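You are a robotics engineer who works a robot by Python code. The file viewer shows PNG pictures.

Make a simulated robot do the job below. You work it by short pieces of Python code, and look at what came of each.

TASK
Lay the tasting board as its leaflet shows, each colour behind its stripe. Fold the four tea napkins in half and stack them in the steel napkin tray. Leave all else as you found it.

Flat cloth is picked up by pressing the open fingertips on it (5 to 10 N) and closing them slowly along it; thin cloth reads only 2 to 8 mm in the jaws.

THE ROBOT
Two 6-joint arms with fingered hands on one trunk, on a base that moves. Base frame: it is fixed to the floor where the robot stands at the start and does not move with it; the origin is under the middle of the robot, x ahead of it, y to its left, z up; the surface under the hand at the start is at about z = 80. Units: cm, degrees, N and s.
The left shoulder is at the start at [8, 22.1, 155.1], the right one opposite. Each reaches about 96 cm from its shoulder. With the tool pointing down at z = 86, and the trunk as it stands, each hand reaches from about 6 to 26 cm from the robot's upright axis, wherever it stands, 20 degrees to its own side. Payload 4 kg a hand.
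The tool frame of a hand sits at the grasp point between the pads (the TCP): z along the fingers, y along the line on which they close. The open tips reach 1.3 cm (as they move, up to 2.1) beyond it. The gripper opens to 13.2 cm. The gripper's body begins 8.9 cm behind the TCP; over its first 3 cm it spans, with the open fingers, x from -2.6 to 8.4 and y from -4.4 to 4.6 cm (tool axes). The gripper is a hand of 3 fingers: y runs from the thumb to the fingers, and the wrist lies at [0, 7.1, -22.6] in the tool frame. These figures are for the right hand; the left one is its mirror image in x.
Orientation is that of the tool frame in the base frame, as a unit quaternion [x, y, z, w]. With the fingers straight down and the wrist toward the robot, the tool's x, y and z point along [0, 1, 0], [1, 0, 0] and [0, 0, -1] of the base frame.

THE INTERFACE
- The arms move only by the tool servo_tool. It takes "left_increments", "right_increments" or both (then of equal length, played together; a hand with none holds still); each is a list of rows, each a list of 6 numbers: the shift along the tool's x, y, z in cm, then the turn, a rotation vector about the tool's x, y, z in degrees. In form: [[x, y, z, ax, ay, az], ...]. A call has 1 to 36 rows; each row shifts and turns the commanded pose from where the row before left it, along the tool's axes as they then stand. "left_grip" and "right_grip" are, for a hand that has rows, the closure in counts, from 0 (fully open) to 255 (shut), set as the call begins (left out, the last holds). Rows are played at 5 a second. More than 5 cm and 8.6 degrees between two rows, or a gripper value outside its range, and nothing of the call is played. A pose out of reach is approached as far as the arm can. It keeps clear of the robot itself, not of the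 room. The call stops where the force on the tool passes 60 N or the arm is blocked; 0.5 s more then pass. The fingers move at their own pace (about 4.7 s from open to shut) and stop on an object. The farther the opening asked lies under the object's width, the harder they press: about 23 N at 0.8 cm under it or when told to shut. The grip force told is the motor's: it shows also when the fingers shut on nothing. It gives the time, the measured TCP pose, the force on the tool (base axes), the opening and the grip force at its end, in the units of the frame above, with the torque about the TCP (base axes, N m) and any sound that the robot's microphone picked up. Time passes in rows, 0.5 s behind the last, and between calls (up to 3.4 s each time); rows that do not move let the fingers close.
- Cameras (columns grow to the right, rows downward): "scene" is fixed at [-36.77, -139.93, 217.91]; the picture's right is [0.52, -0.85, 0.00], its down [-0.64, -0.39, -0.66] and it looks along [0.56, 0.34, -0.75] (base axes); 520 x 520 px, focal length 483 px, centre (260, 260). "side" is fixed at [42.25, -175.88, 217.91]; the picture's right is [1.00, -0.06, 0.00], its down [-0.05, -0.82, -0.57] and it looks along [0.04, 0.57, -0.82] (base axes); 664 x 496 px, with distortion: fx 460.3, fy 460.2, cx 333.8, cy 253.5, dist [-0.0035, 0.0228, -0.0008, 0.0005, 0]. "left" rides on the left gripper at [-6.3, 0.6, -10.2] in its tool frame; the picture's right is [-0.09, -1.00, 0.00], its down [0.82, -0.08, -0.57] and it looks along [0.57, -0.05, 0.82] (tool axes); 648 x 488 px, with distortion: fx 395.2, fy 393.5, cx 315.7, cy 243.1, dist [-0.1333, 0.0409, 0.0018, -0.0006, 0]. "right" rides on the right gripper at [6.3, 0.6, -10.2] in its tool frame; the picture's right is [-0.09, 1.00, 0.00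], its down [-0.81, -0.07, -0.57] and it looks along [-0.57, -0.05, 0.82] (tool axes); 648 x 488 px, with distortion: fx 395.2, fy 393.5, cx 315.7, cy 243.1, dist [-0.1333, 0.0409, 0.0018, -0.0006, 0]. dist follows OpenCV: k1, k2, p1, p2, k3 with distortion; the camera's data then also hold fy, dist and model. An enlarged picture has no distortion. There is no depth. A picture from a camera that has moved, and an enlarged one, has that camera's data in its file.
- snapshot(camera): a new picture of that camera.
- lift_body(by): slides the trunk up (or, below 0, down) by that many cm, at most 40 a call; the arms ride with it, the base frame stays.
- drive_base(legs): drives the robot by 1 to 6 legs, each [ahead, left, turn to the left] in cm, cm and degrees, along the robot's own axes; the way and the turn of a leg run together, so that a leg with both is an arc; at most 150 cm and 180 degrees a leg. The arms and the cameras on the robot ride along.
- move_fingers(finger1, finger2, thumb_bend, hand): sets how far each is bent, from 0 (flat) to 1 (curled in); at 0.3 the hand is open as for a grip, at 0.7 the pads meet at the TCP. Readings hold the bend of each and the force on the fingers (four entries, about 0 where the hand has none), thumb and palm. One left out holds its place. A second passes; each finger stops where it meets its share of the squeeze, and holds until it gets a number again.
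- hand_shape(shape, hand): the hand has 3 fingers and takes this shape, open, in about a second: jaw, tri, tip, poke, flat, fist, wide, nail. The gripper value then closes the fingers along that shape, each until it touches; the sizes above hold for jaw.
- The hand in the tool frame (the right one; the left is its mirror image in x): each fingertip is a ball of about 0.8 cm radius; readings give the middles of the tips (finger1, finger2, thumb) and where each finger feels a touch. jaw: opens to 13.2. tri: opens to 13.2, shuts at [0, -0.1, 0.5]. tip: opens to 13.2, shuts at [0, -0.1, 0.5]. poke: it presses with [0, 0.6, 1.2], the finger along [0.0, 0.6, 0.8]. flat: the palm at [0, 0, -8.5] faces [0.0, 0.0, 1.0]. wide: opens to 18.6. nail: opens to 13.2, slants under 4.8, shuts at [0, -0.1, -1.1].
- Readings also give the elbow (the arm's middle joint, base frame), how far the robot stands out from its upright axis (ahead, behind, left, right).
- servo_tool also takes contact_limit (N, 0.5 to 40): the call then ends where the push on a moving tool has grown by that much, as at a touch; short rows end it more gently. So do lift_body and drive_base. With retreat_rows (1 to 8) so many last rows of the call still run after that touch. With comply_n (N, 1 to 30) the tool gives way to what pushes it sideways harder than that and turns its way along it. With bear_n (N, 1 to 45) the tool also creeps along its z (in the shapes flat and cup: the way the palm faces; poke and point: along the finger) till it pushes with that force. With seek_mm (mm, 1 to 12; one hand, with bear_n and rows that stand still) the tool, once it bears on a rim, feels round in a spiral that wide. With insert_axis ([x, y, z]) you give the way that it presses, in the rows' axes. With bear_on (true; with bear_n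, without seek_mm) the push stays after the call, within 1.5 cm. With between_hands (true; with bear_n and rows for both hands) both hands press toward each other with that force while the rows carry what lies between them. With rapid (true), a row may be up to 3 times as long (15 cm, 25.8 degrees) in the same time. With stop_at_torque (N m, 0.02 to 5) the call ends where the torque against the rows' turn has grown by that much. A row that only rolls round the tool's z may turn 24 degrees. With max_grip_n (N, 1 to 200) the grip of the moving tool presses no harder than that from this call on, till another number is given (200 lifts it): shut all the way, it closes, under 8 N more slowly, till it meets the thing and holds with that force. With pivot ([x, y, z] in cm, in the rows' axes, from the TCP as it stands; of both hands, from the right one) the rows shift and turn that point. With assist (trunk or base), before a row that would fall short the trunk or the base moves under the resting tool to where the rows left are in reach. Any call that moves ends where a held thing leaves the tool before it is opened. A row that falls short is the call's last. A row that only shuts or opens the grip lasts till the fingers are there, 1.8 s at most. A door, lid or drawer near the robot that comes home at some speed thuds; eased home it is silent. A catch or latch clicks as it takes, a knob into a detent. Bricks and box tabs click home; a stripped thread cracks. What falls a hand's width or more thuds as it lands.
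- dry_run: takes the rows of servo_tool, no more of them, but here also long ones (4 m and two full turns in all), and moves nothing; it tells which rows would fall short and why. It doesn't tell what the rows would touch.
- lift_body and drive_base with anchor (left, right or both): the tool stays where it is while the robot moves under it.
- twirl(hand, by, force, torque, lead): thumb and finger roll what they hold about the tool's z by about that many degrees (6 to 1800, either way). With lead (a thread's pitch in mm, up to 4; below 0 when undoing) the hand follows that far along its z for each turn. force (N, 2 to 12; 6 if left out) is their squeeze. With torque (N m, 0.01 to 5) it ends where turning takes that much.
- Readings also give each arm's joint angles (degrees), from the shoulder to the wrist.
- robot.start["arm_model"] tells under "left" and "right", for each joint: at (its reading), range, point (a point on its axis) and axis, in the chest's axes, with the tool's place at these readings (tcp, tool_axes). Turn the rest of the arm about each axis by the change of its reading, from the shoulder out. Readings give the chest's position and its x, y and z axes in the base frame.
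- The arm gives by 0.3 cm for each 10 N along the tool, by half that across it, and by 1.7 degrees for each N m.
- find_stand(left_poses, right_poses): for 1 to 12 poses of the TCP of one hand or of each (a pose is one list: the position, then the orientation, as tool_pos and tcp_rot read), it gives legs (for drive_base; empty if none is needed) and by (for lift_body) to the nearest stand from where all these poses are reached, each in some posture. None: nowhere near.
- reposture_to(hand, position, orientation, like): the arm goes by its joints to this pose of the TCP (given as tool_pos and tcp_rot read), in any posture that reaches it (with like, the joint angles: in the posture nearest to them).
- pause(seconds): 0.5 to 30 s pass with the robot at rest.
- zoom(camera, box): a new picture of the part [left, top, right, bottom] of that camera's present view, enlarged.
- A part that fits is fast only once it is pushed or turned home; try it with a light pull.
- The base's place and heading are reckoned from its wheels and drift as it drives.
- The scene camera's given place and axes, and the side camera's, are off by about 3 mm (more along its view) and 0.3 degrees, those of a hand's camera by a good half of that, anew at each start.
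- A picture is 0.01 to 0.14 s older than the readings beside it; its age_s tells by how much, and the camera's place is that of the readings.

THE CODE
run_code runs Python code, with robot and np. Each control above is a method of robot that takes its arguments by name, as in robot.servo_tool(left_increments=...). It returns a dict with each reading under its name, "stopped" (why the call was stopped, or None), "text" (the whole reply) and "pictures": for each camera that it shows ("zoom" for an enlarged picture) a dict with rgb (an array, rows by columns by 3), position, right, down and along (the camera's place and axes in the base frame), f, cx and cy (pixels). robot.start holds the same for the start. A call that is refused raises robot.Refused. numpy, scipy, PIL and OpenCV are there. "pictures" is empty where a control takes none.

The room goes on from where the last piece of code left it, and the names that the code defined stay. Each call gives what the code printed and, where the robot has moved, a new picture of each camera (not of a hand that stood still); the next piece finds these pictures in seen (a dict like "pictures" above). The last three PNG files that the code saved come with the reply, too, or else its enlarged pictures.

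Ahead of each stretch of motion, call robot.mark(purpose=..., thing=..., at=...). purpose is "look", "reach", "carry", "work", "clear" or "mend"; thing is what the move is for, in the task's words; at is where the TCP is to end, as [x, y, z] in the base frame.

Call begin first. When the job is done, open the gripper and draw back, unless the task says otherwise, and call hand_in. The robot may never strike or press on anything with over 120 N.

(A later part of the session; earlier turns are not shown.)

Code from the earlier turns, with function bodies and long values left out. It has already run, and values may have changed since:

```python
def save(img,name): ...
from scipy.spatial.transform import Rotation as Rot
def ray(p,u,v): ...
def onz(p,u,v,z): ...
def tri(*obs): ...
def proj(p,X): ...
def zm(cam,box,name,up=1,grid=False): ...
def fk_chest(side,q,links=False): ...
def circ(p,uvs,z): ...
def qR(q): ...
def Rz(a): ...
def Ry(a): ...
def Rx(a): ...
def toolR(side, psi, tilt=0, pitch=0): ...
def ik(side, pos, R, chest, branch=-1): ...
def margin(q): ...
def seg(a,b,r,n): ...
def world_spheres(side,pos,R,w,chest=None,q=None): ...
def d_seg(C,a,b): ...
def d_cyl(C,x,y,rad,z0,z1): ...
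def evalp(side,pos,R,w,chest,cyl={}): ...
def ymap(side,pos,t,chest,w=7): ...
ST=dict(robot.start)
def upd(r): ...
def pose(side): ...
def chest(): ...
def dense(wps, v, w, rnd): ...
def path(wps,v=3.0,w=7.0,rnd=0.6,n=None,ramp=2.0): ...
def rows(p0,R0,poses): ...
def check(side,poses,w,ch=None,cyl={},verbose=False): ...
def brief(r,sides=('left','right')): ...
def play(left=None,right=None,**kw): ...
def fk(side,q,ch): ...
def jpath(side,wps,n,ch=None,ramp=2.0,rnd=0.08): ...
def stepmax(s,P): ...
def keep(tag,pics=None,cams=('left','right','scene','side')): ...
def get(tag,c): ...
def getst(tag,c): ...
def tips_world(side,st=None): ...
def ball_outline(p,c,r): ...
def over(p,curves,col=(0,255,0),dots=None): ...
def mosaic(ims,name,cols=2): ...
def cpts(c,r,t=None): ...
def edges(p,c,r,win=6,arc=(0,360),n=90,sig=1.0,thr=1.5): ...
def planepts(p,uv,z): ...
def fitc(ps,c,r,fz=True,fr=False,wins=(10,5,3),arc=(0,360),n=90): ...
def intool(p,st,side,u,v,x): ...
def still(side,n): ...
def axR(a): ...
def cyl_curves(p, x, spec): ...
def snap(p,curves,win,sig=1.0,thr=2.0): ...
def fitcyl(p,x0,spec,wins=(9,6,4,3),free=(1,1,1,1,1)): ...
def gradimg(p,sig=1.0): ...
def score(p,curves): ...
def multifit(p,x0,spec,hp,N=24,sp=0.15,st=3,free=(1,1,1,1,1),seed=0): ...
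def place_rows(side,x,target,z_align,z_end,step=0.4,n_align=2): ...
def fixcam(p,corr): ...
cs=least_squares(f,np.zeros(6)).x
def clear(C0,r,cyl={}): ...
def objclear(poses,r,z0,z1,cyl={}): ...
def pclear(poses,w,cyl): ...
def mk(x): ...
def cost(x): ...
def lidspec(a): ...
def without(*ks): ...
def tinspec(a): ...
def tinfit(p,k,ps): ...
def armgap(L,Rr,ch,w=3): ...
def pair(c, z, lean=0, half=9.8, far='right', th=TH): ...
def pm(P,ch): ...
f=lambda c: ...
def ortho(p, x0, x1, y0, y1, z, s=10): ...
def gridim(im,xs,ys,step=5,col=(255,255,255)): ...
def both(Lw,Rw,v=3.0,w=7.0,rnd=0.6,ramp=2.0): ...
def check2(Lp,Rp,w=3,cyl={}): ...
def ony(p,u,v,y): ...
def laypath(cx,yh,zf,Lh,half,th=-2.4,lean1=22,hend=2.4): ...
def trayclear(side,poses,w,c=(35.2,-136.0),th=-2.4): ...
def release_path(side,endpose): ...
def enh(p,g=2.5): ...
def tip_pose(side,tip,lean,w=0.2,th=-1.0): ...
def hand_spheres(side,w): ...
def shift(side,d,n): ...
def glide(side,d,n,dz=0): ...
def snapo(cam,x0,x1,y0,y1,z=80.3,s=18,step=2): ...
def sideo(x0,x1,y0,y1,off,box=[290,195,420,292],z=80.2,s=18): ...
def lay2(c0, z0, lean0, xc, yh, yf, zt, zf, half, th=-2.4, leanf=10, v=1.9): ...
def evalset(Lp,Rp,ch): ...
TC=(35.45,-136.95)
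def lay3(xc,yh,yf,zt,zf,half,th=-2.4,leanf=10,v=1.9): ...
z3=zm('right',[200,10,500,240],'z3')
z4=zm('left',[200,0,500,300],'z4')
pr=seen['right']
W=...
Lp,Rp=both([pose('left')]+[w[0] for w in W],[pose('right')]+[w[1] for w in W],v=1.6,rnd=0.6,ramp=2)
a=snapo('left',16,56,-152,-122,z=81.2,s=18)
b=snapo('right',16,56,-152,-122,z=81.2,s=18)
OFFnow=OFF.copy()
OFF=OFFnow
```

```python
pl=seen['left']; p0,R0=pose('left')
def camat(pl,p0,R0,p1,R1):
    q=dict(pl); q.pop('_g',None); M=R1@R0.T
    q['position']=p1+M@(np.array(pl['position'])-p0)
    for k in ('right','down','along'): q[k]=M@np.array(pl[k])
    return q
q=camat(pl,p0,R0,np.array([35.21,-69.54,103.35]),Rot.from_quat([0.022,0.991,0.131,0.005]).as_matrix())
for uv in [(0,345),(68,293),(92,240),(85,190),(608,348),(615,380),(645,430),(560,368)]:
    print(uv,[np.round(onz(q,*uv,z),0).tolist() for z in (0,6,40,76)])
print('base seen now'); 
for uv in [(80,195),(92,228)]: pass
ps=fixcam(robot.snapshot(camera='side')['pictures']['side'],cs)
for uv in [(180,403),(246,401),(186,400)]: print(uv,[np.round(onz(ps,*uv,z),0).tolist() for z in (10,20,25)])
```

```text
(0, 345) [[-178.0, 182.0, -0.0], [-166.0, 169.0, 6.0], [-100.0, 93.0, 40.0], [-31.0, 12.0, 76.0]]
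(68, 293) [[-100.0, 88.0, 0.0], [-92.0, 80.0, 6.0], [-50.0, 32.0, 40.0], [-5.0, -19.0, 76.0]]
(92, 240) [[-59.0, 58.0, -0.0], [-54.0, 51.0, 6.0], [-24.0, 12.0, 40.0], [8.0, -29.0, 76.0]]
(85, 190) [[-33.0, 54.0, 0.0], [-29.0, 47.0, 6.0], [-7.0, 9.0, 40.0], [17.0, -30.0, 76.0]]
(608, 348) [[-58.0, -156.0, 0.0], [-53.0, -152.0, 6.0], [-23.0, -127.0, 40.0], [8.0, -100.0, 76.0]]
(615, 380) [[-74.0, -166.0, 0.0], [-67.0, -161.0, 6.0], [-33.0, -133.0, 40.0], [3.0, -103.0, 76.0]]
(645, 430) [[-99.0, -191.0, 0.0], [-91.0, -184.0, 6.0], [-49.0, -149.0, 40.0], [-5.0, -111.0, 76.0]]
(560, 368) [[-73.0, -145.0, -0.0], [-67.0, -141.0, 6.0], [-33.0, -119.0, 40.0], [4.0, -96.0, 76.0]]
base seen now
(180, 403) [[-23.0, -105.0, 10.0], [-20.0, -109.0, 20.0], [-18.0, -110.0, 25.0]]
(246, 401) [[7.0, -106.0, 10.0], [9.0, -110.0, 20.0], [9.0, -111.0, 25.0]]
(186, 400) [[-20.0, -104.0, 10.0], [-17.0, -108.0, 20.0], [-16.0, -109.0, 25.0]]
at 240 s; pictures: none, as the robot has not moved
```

```python
def release2(side,endpose,sg):
    p0,R0=pose(side)
    return [(p0+[0,0,0.15],R0),(p0+[0,0,0.3],R0),(p0+[0,0.05*sg,0.55],R0)]+path([(p0+[0,0.05*sg,0.55],R0),(p0+[0,1.8*sg,3.3],R0),endpose],v=2.4,rnd=0.5,n=9)
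E=pair((35.6,-127.6),96.0,4,9.7,th=-3.0)
Lp=release2('left',E[0],1); Rp=release2('right',E[1],1)
check2(Lp,Rp,w=4,cyl={}); print(trayclear('left',Lp,4,c=TC),trayclear('right',Rp,4,c=TC))
robot.mark(purpose='clear',thing='white tea napkin',at=[float(x) for x in np.round(E[0][0],1)])
r=play(Lp,Rp,left_grip=178,right_grip=178)
a=snapo('left',16,56,-152,-122,z=81.2,s=18); b=snapo('right',16,56,-152,-122,z=81.2,s=18)
mosaic([a,b],'m1.png',2)
```

```text
left 12 rows; joint margin 19.0 at 11; clearance 22.6 (leaf) at 0; max dq 4
right 12 rows; joint margin 31.7 at 11; clearance 6.6 (leaf) at 0; max dq 3
arm gap 5.0 (np.float64(1.86), np.float64(3.06)) (np.float64(1.87), np.float64(3.06))
0.95 0.97
t 243.4 stopped: None
left [25.93, -127.09, 96.03] F [0.0, 0.6, -0.5] T [-0.09, 0.0, 0.0] w 3.91 g 0.1 q [-31.0, -21.9, 0.0, 128.6, 32.0, -89.2, 120.4]
right [45.27, -128.1, 95.99] F [0.5, -0.2, 0.0] T [0.03, 0.09, 0.01] w 3.97 g 0.1 q [-23.4, 5.9, 0.0, 100.3, 37.8, -83.5, 121.6]
chest [-1.42, -132.53, 149.08] [-1.85, -132.42, 1.9] []
at 243 s; pictures: scene, right, left, side, m1.png
```

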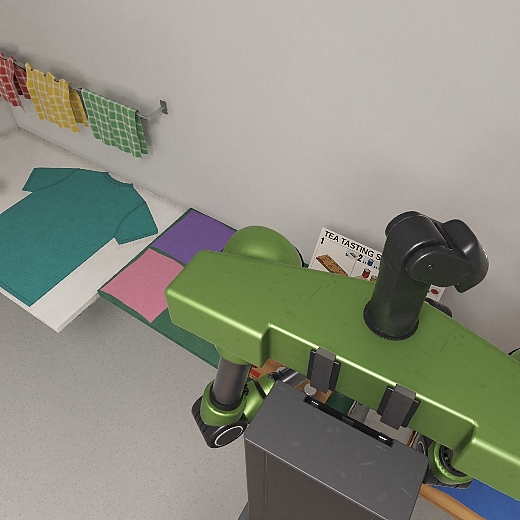

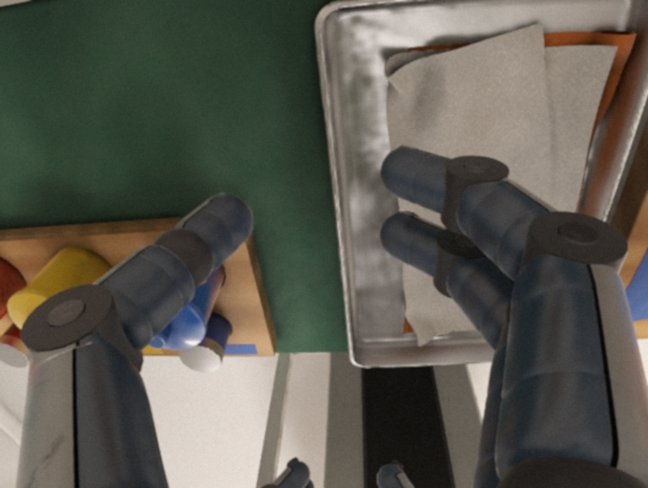

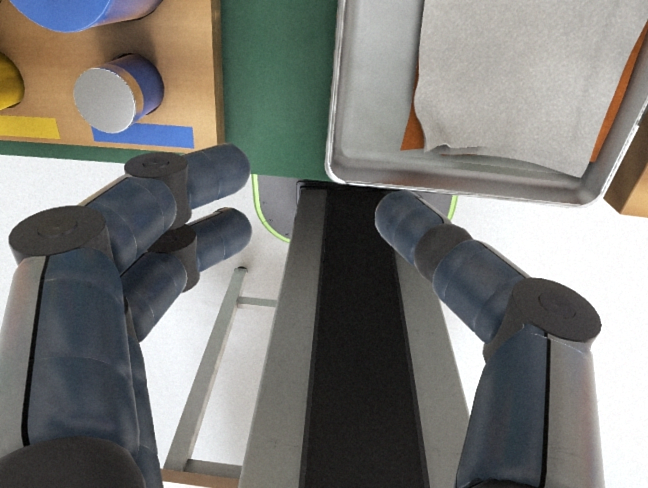

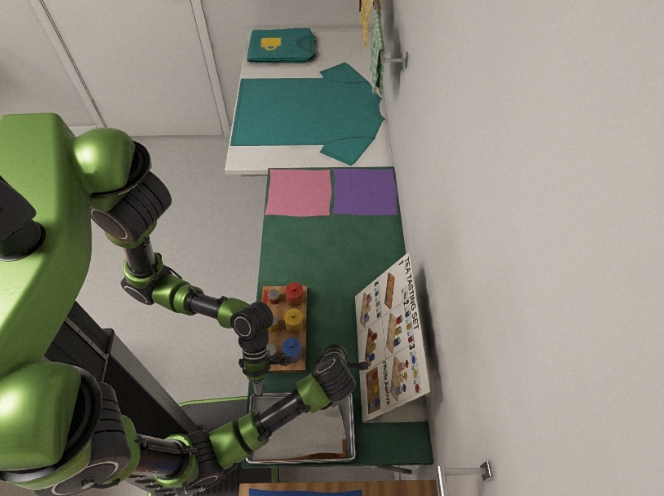

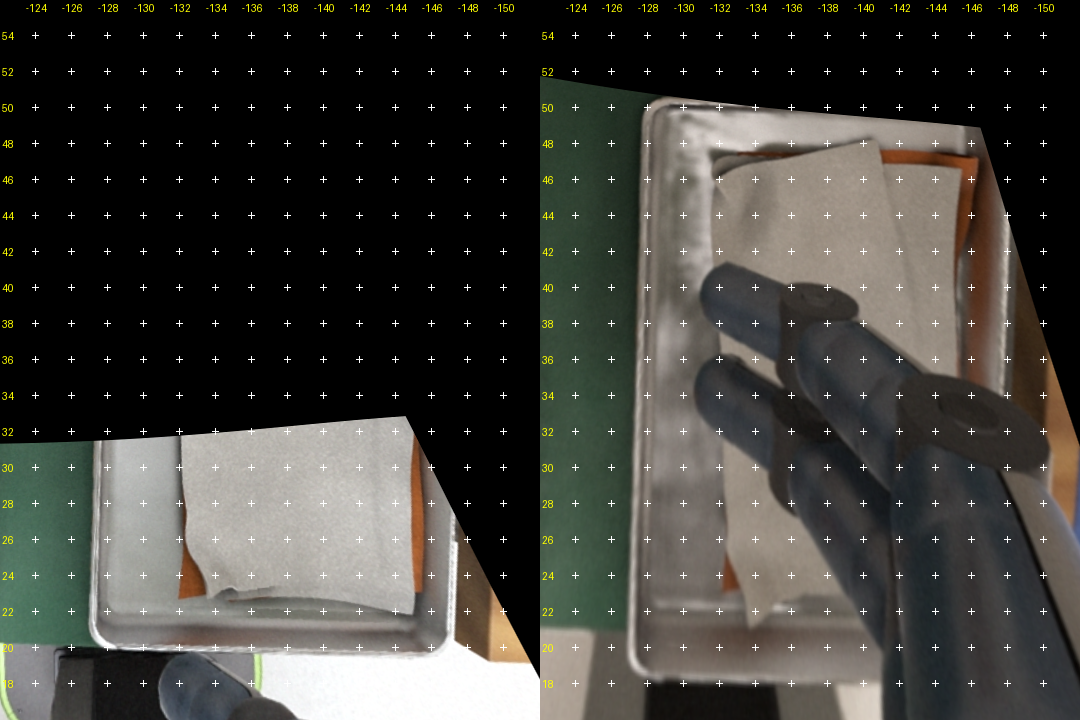

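```python
z3=zm('right',[350,0,648,225],'z3'); z4=zm('left',[380,0,648,210],'z4'); z1=zm('side',[240,385,360,475],'z1')
```

```text
at 243 s; pictures: z3.png, z4.png, z1.png
```

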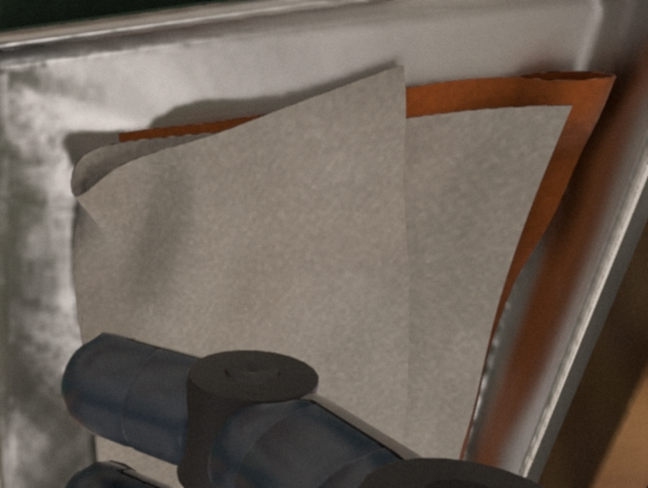

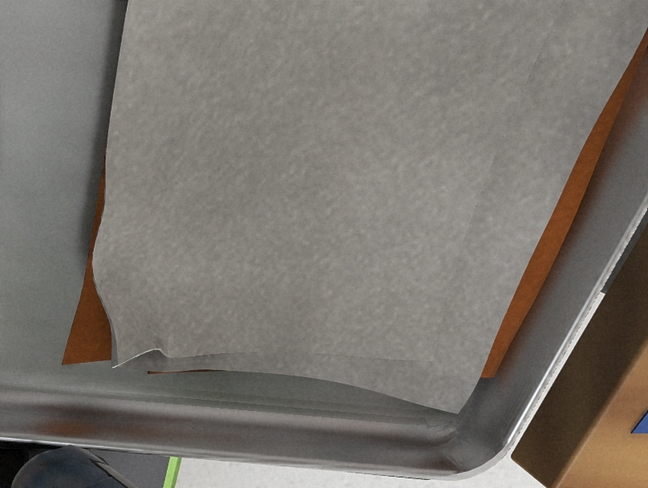

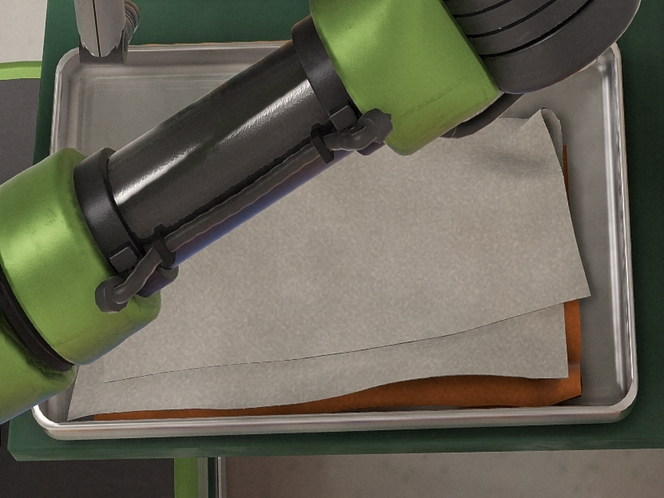

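```python
s1=fixcam(z1,cs); s1['position']=s1['position']+[0.25,0.65,0]
print('top far corner',tri((s1,590,296),(z3,402,65)))
print('bottom far corner',tri((s1,567,378),(z3,571,105)))
print('loop top',tri((s1,540,110),(z3,78,197)))
print('orange far fold corner',tri((s1,581,396),(z3,614,75)))
print('top near corner',tri((s1,103,381),(z4,437,360)))
print('bottom near corner',tri((s1,68,419),(z4,459,413)))
for uv in [(103,381),(200,369),(300,358),(400,345),(450,334),(500,320),(590,296)]: print('top hem',np.round(onz(s1,*uv,81.5),1))
for uv in [(68,419),(200,409),(300,399),(400,381),(450,376),(500,376),(567,378)]: print('bot hem',np.round(onz(s1,*uv,81.3),1))
```

```text
top far corner (array([  48.23, -140.75,   80.95]), [0.01, 0.01])
bottom far corner (array([  46.77, -144.83,   82.09]), [0.02, 0.02])
loop top (array([  46.26, -131.61,   82.37]), [0.02, 0.02])
orange far fold corner (array([  47.38, -145.69,   82.09]), [0.0, 0.0])
top near corner (array([  23.61, -143.39,   81.38]), [0.02, 0.02])
bottom near corner (array([  21.85, -144.99,   81.11]), [0.03, 0.03])
top hem [  23.6 -143.4   81.5]
top hem [  28.4 -143.1   81.5]
top hem [  33.5 -142.9   81.5]
top hem [  38.5 -142.6   81.5]
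top hem [  41.  -142.3   81.5]
top hem [  43.6 -141.8   81.5]
top hem [  48.2 -140.9   81.5]
bot hem [  21.9 -145.    81.3]
bot hem [  28.4 -145.    81.3]
bot hem [  33.4 -144.8   81.3]
bot hem [  38.4 -144.3   81.3]
bot hem [  40.9 -144.2   81.3]
bot hem [  43.4 -144.4   81.3]
bot hem [  46.8 -144.7   81.3]
at 243 s; pictures: none, as the robot has not moved
```

```python
Rv=toolR('right',-93,0,0)
Rp=path([pose('right'),(np.array([45.45,-131.6,86.5]),Rv),(np.array([45.45,-131.9,84.5]),Rv)],v=2.2,ramp=1.5)
Rp+=path([Rp[-1],(np.array([45.45,-132.4,83.5]),Rv),(np.array([45.45,-133.3,82.6]),Rv)],v=0.7,ramp=1)
print(len(Rp),trayclear('right',Rp,1,c=TC),min(armgap(pose('left'),b,chest(),1) for b in Rp)); check('right',Rp,1)
robot.mark(purpose='mend',thing='white tea napkin (fold stands up at its far end)',at=[45.45,-133.3,82.6])
r=play(None,Rp,right_grip=235)
z3=zm('right',[250,0,648,300],'z3'); z1=zm('side',[240,385,360,475],'z1')
```

```text
13 0.9 5.727432788025109
right 13 rows; joint margin 32.1 at 0; clearance 5.2 (leaf) at 12; max dq 3
t 246.6 stopped: None
right [45.44, -133.21, 82.57] F [0.7, 0.1, 0.6] T [0.0, 0.11, 0.04] w 1.08 g 0.0 q [-18.5, 4.3, 0.0, 80.7, 38.7, -71.1, 104.8]
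chest [-1.43, -132.53, 149.08] [-1.85, -132.42, 1.9] []
at 247 s; pictures: scene, right, side, z3.png, z1.png
```

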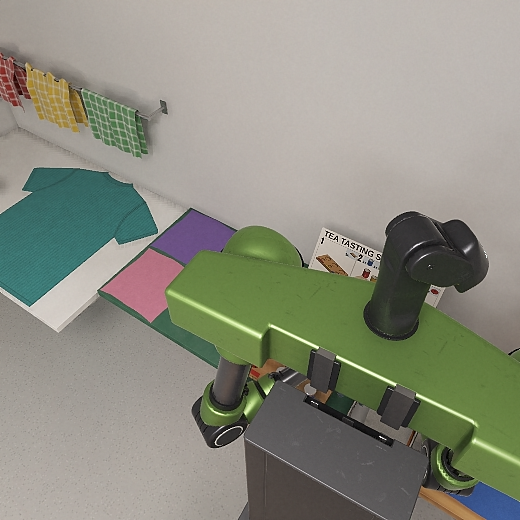

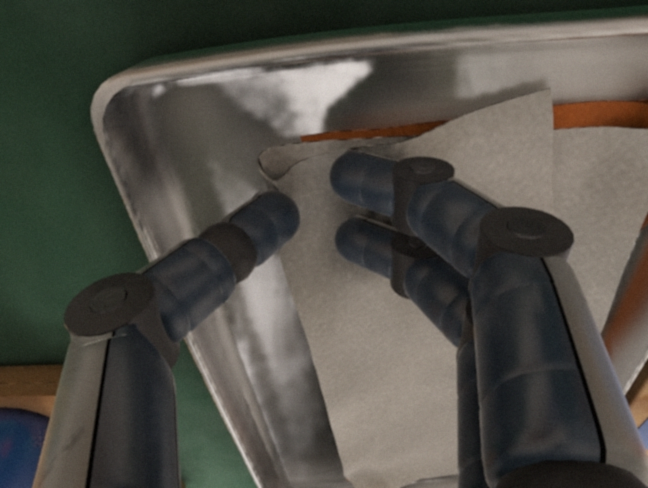

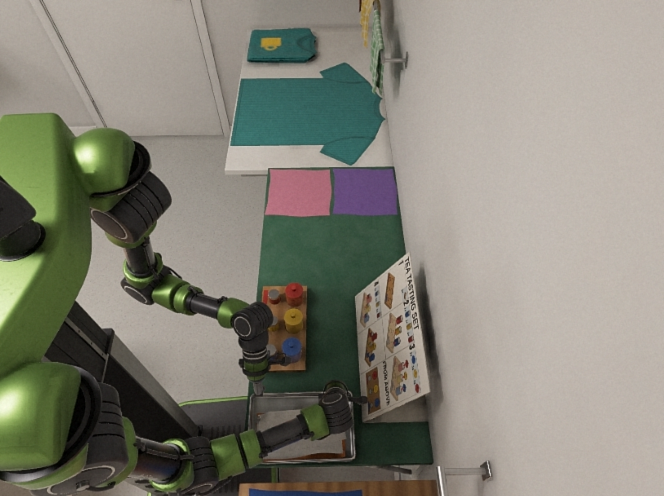

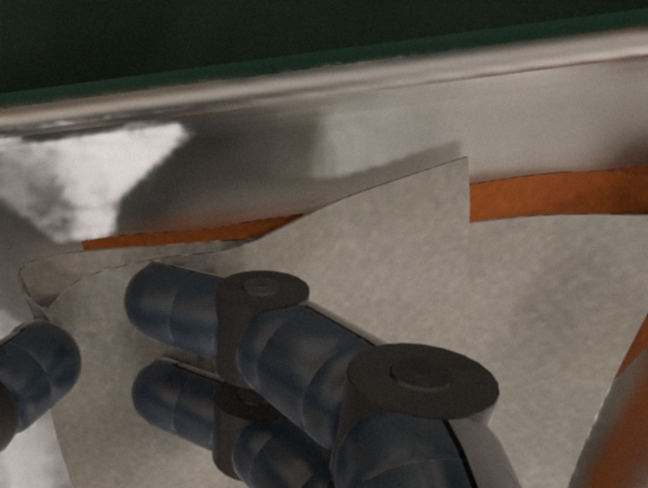

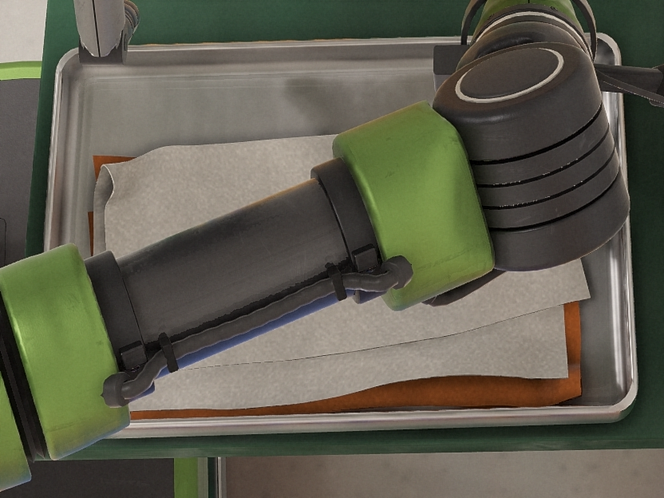

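```python
T=tips_world('right'); print(T)
p0,R0=pose('right'); f0=(T[0]+T[1])/2; loc=R0.T@(f0-p0)
def at_f(f,lean):
    R=toolR('right',-93,0,lean); return (np.array(f)-R@loc,R)
Rp=[at_f(f0+[0,0,-0.03],4),at_f(f0+[0,0,-0.1],8),at_f(f0+[-0.03,-0.25,-0.16],8),at_f(f0+[-0.1,-0.6,-0.16],8),at_f(f0+[-0.15,-0.9,-0.16],8)]
r=play(None,Rp,contact_limit=4)
print(tips_world('right'))
z3=zm('right',[250,0,648,300],'z3'); z1=zm('side',[240,385,360,475],'z1')
```

```text
[[  46.59 -134.57   82.08]
 [  44.19 -134.54   82.11]
 [  45.56 -131.84   82.25]]
t 248.0 stopped: None
right [45.28, -134.22, 82.63] F [0.6, 0.2, -0.4] T [0.0, 0.09, 0.04] w 1.08 g 0.1 q [-13.1, 2.4, 0.0, 80.9, 47.9, -72.3, 97.1]
chest [-1.45, -132.56, 149.08] [-1.85, -132.42, 1.9] []
[[  46.44 -135.5    81.96]
 [  44.03 -135.47   81.99]
 [  45.4  -132.82   82.49]]
at 248 s; pictures: scene, right, side, z3.png, z1.png
```

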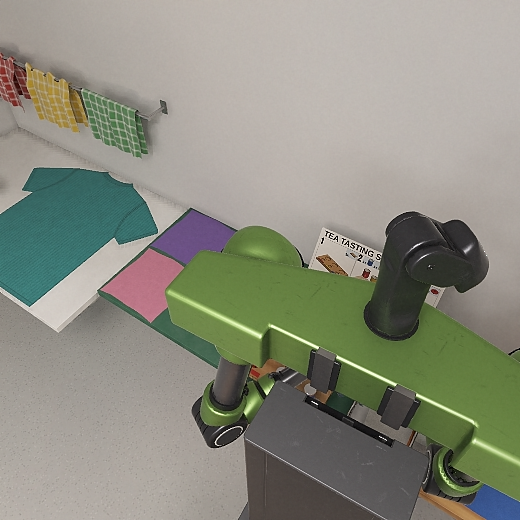

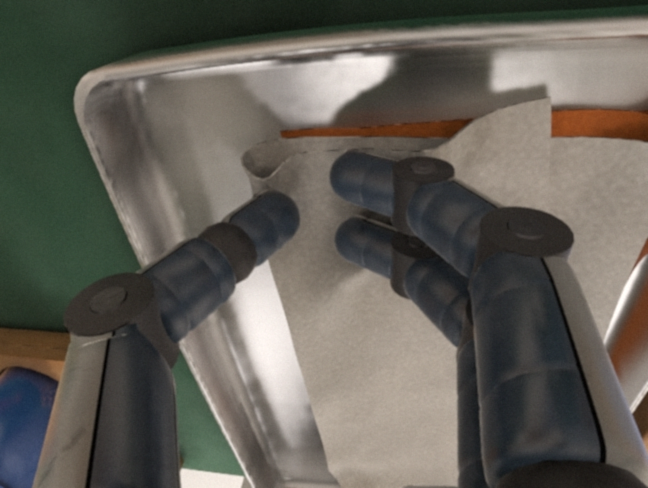

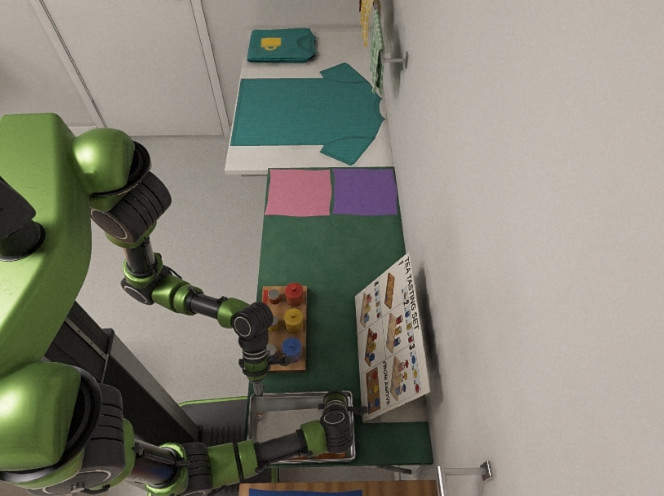

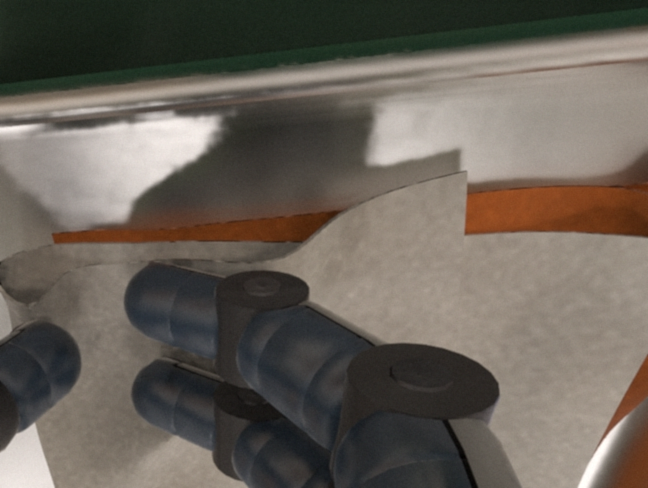

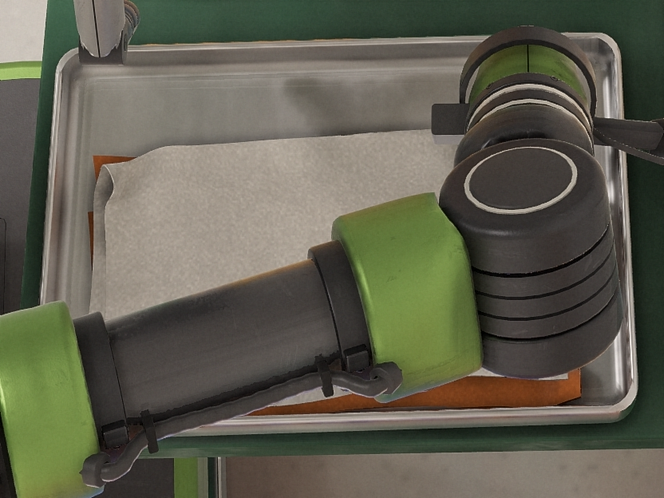

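```python
for n,uv,z in [('corner',(467,171),80.95),('corner',(467,171),81.3),('orange hem corner',(52,235),80.7),('loop out',(0,265),81.0),('loop top',(30,305),82.4),('kink',(290,255),81.5),('kink',(290,255),82.2),('k2',(350,205),81.2)]:
    print(n,np.round(onz(z3,*uv,z),2))
print(z3['position'])
```

```text
corner [  48.07 -141.23   80.95]
corner [  48.18 -141.09   81.3 ]
orange hem corner [  47.54 -133.12   80.7 ]
loop out [  47.07 -131.87   81.  ]
loop top [  46.7  -132.85   82.4 ]
kink [  46.95 -138.08   81.5 ]
kink [  47.24 -137.99   82.2 ]
k2 [  47.73 -139.18   81.2 ]
[  51.57 -136.56   92.76]
at 248 s; pictures: none, as the robot has not moved
```

```python
T=tips_world('right'); f0=(T[0]+T[1])/2
F=[(45.25,-136.0,82.15),(45.3,-137.2,82.6),(45.4,-138.6,82.65),(45.5,-139.4,82.4),(45.5,-139.7,82.15),(45.45,-140.1,82.1),(45.38,-140.6,82.1),(45.3,-141.1,82.1),(45.25,-141.4,82.12)]
Rp=[at_f(f,8) for f in F]
print(trayclear('right',Rp,1,c=TC))
r=play(None,Rp,contact_limit=4)
print(tips_world('right'))
z3=zm('right',[250,0,648,300],'z3'); z1=zm('side',[240,385,360,475],'z1')
```

```text
1.91
t 251.1 stopped: None
right [45.3, -140.13, 82.68] F [0.7, -0.2, 0.3] T [0.03, 0.12, 0.04] w 1.08 g 0.1 q [-4.4, 0.6, 0.0, 83.1, 48.3, -78.6, 91.8]
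chest [-1.44, -132.57, 149.08] [-1.85, -132.42, 1.9] []
[[  46.44 -141.42   82.01]
 [  44.04 -141.37   82.04]
 [  45.43 -138.73   82.54]]
at 251 s; pictures: scene, right, side, z3.png, z1.png
```

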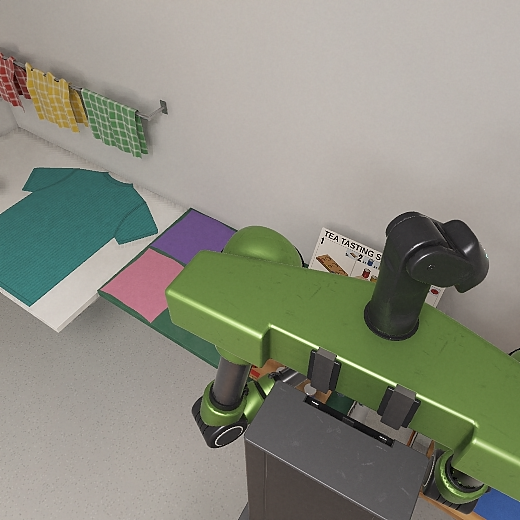

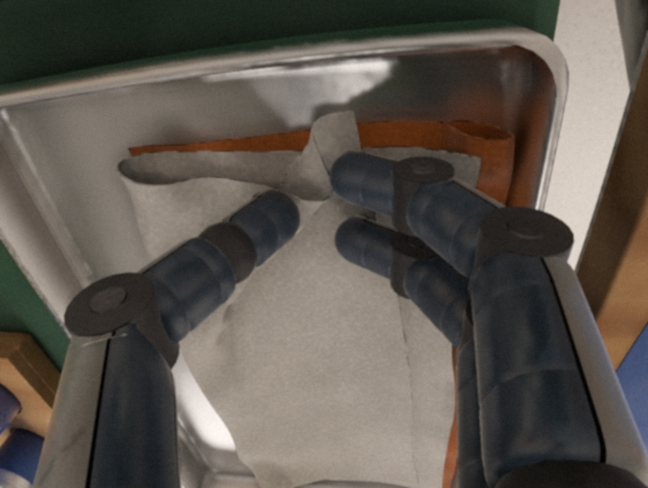

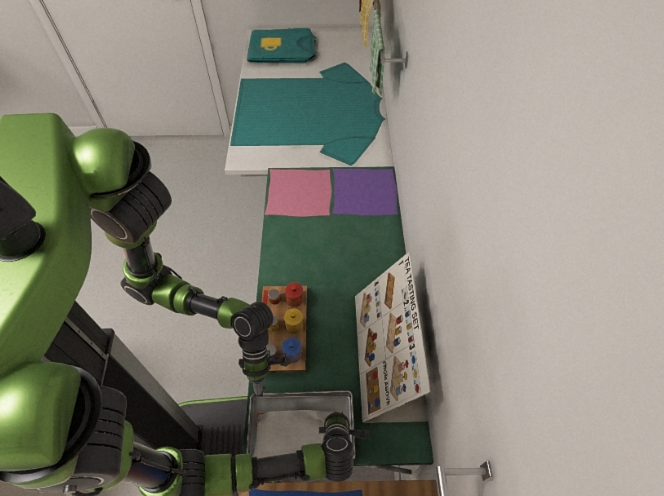

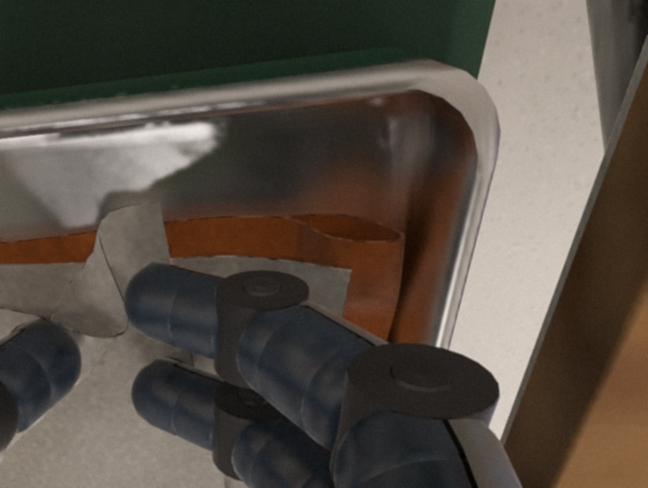

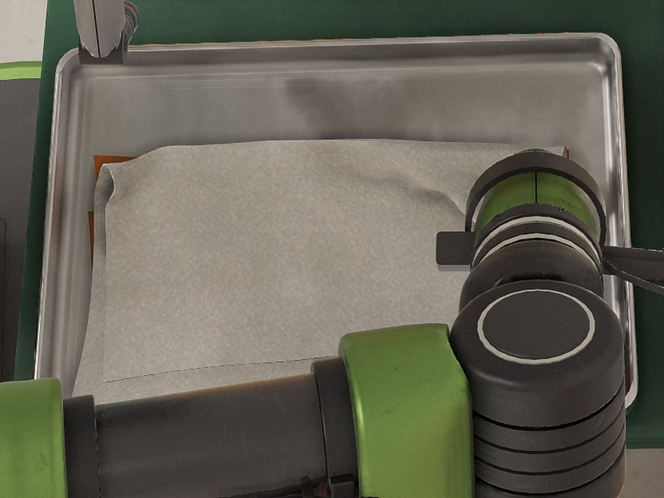

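```python
pr=seen['right']
for n,uv,z in [('corner',(352,110),80.9),('hem',(360,148),81.1),('hem',(377,218),81.3),('hem',(402,330),81.3),('hem',(415,480),81.3),('bot corner',(480,157),82),('fold',(120,165),81),('fold',(150,255),81.5),('pleat top',(325,198),83),('pleat top',(325,198),82.5),('pleat foot',(312,125),81)]:
    print(n,np.round(onz(pr,*uv,z),2))
z3=zm('right',[200,80,440,260],'z3')
z1=zm('side',[240,385,360,475],'z1'); z4=zm('left',[380,0,648,210],'z4')
```

```text
corner [  48.09 -141.45   80.9 ]
hem [  46.92 -141.59   81.1 ]
hem [  44.42 -141.95   81.3 ]
hem [  38.83 -142.66   81.3 ]
hem [  24.19 -143.35   81.3 ]
bot corner [  46.74 -145.05   82.  ]
fold [  47.16 -132.91   81.  ]
fold [  43.41 -132.85   81.5 ]
pleat top [  46.25 -140.61   83.  ]
pleat top [  45.98 -140.51   82.5 ]
pleat foot [  47.77 -140.17   81.  ]
at 251 s; pictures: z3.png, z1.png, z4.png
```

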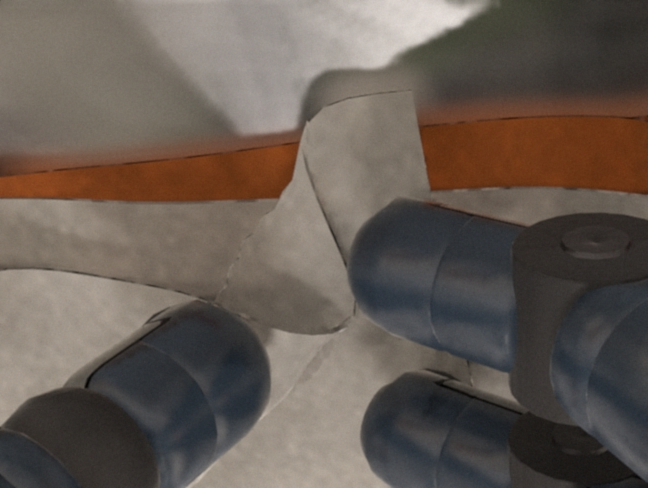

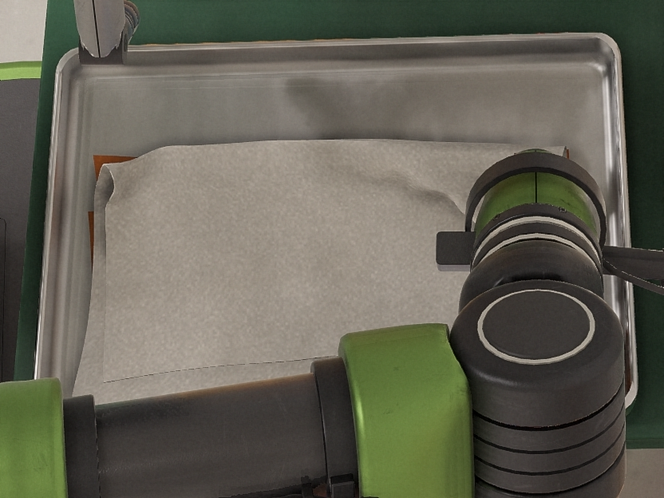

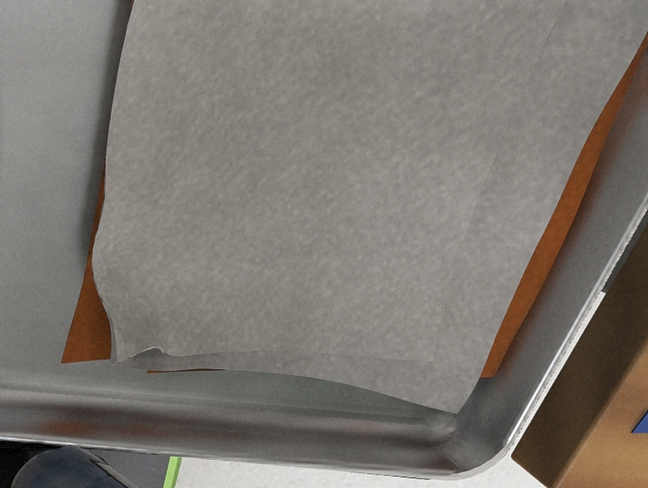

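```python
print(ST['right_bend'])
r=upd(robot.move_fingers(thumb_bend=0.35,hand='right')); brief(r,['right']); print(tips_world('right'),r['right_bend'])
z3=zm('right',[80,60,520,390],'z3'); z1=zm('side',[240,385,360,475],'z1')
```

```text
[0.67, 0.67, 0.67]
t 252.1 stopped: None
right [45.3, -140.13, 82.68] F [0.7, -0.2, 0.3] T [0.03, 0.12, 0.04] w 6.45 g 0.1 q [-4.4, 0.6, 0.0, 83.1, 48.3, -78.6, 91.8]
chest [-1.44, -132.57, 149.08] [-1.85, -132.42, 1.9] []
[[  46.44 -141.42   82.01]
 [  44.04 -141.37   82.05]
 [  45.76 -133.57   83.19]] [0.67, 0.67, 0.35]
at 252 s; pictures: scene, right, side, z3.png, z1.png
```

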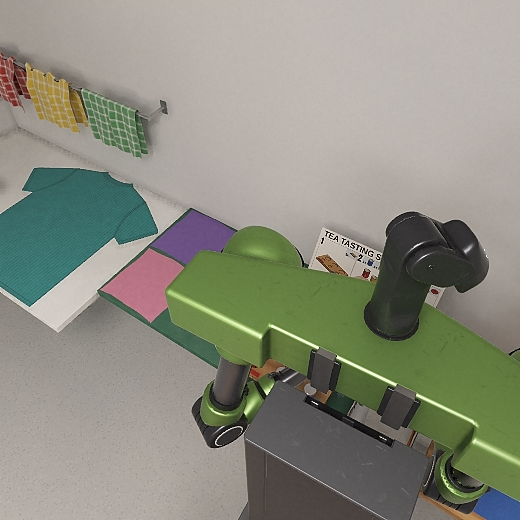

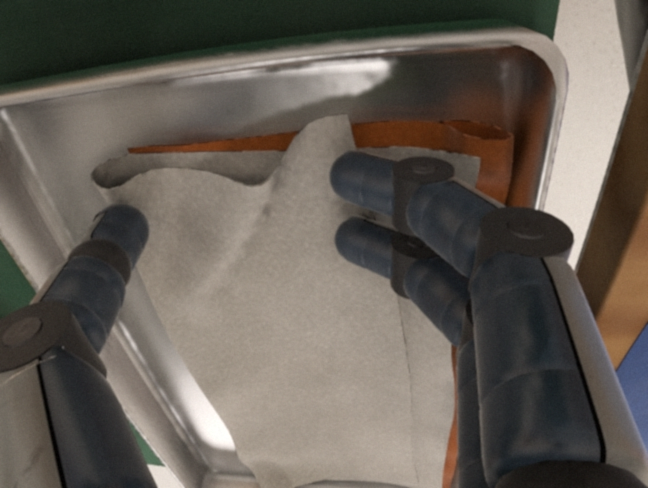

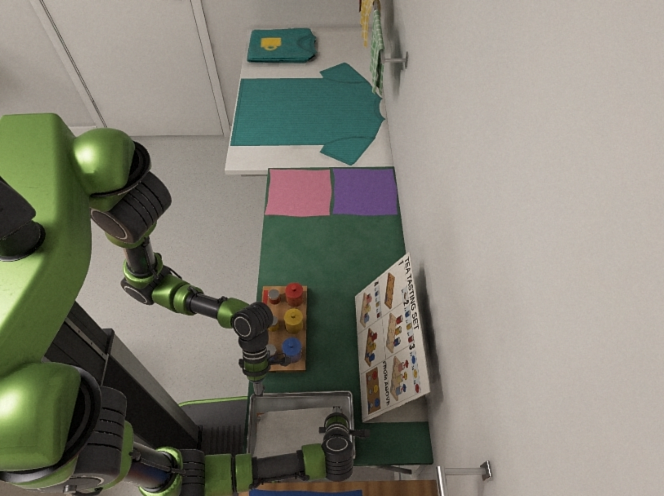

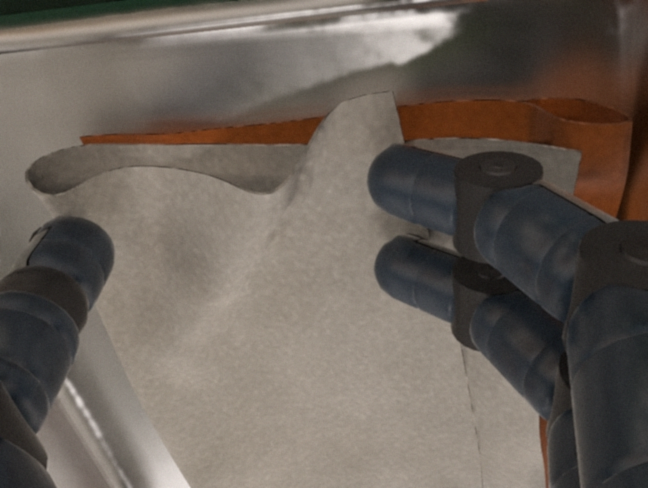

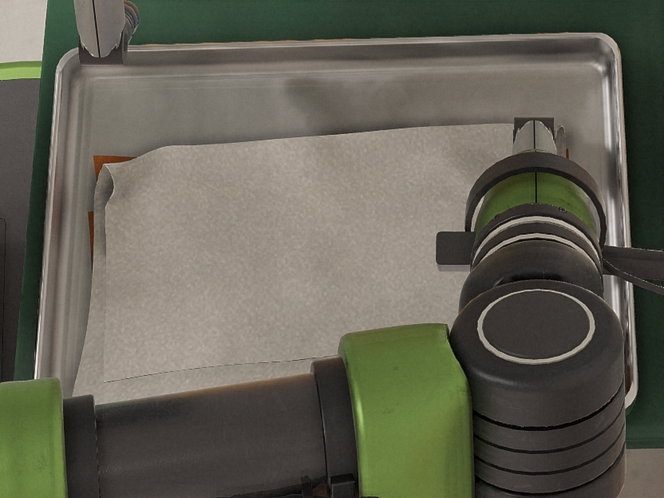

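```python
p0,R0=pose('right')
Rp=[(p0+d,R0) for d in ([0,0.1,-0.08],[0,0.15,-0.16],[0,0.0,-0.2],[-0.03,-0.3,-0.2],[-0.08,-0.6,-0.19],[-0.12,-0.85,-0.17])]
r=play(None,Rp,contact_limit=4)
print(tips_world('right'),r['right_finger forces'])
z3=zm('right',[80,60,520,390],'z3'); z1=zm('side',[240,385,360,475],'z1')
pr=robot.snapshot(camera='right')['pictures']['right']
im,xs,ys=ortho(pr,36,52,-148,-128,81.1,s=40); gridim(im,xs,ys,step=2).save('m1.png')
```

```text
t 253.8 stopped: None
right [45.22, -141.01, 82.52] F [0.4, -0.4, 0.6] T [0.04, 0.07, 0.03] w 6.51 g 0.0 q [-3.1, 0.4, 0.0, 83.1, 48.4, -79.5, 90.7]
chest [-1.44, -132.57, 149.08] [-1.85, -132.42, 1.9] []
[[  46.36 -142.3    81.85]
 [  43.96 -142.25   81.88]
 [  45.66 -134.38   83.04]] [0.0, 0.1, 0.0, 0.1, 0.1, 0.0]
at 254 s; pictures: scene, right, side, z3.png, z1.png, m1.png
```

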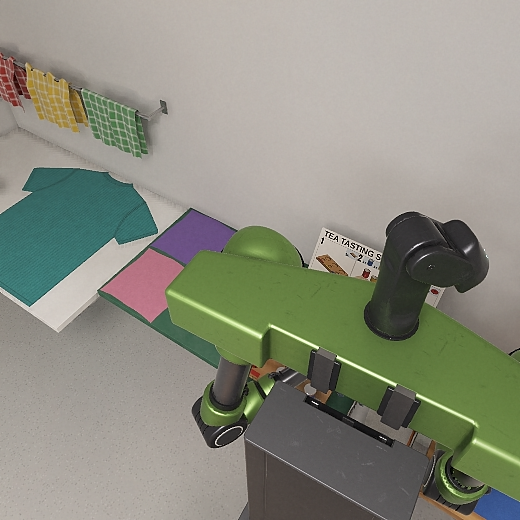

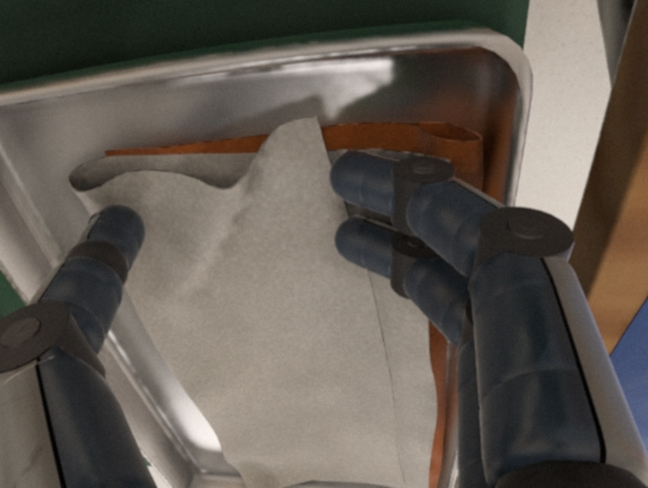

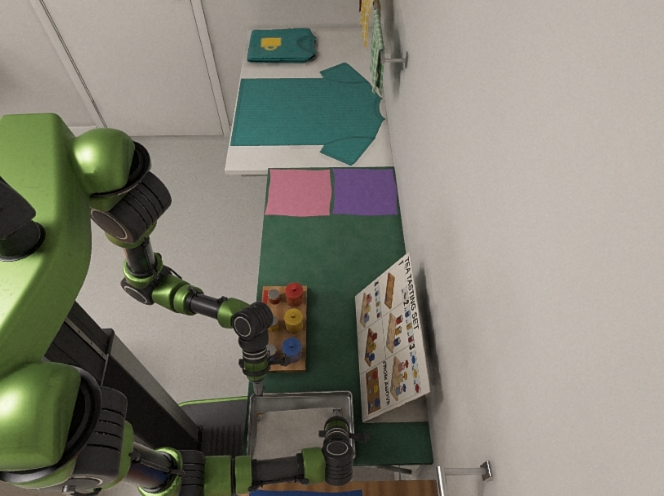

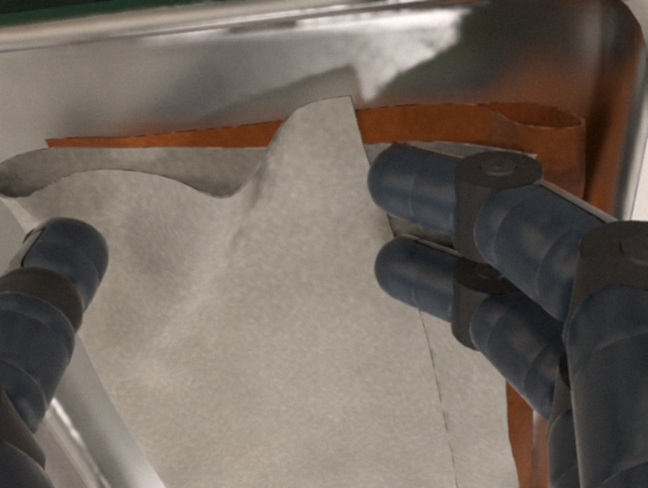

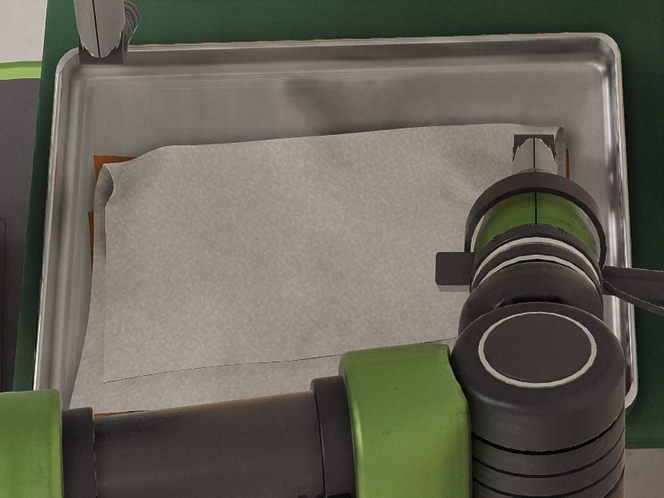

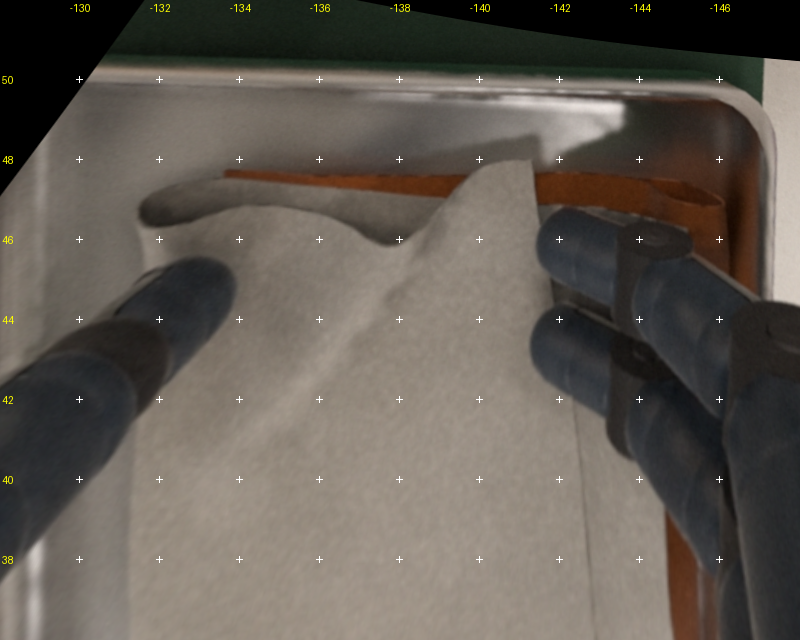

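```python
T=tips_world('right'); p0,R0=pose('right'); loc1=R0.T@(T[0]-p0)
def at_1(f,tilt,lean=8):
    R=toolR('right',-93,tilt,lean); return (np.array(f)-R@loc1,R)
Rp=[at_1(T[0]+[0,0,0.4],-1),at_1([46.8,-142.0,82.6],-4),at_1([47.5,-141.5,82.65],-8),at_1([48.05,-141.1,82.4],-11),at_1([48.15,-141.0,81.95],-12),at_1([48.15,-141.0,81.7],-12),at_1([48.15,-141.0,81.55],-12)]
check('right',Rp,6); print([trayclear('right',[x],1,c=TC) for x in Rp], min(armgap(pose('left'),b,chest(),4) for b in Rp))
for p,R in Rp[-1:]:
    print([np.round(p+R@(R0.T@(t-p0)),2) for t in T])
```

```text
right 7 rows; joint margin 29.5 at 3; clearance 4.2 (leaf) at 6; max dq 5
[1.25, 1.71, 1.3, 0.64, 0.37, 0.33, 0.33] 15.311758934897329
[array([  48.15, -141.  ,   81.55]), array([  45.81, -140.97,   82.08]), array([  47.65, -133.1 ,   82.96])]
at 254 s; pictures: none, as the robot has not moved
```

```python
Rp=[at_1(T[0]+[0,0,0.4],-1),at_1([46.8,-142.0,82.6],-4,9),at_1([47.5,-141.5,82.65],-8,10),at_1([48.0,-141.1,82.4],-11,10),at_1([48.1,-141.0,81.95],-12,10),at_1([48.1,-141.0,81.7],-12,10),at_1([48.1,-141.0,81.5],-12,10)]
r=play(None,Rp,contact_limit=4)
print(tips_world('right'),r['right_finger forces'],r.get('right_touch'))
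z3=zm('right',[200,60,480,270],'z3')
pr=robot.snapshot(camera='right')['pictures']['right']
im,xs,ys=ortho(pr,36,52,-148,-128,80.8,s=40); gridim(im,xs,ys,step=2).save('m1.png')
```

```text
t 255.9 stopped: None
right [47.09, -139.77, 82.48] F [-0.9, -0.3, 0.3] T [0.04, -0.1, -0.04] w 6.51 g 0.1 q [-2.8, 10.8, 0.0, 68.9, 51.1, -85.2, 95.6]
chest [-1.4, -132.57, 149.08] [-1.85, -132.42, 1.9] []
[[  48.08 -141.02   81.54]
 [  45.73 -141.     82.05]
 [  47.6  -133.17   83.19]] [0.0, 0.1, 0.0, 0.1, 0.1, 0.0] None
at 256 s; pictures: scene, right, side, z3.png, m1.png
```

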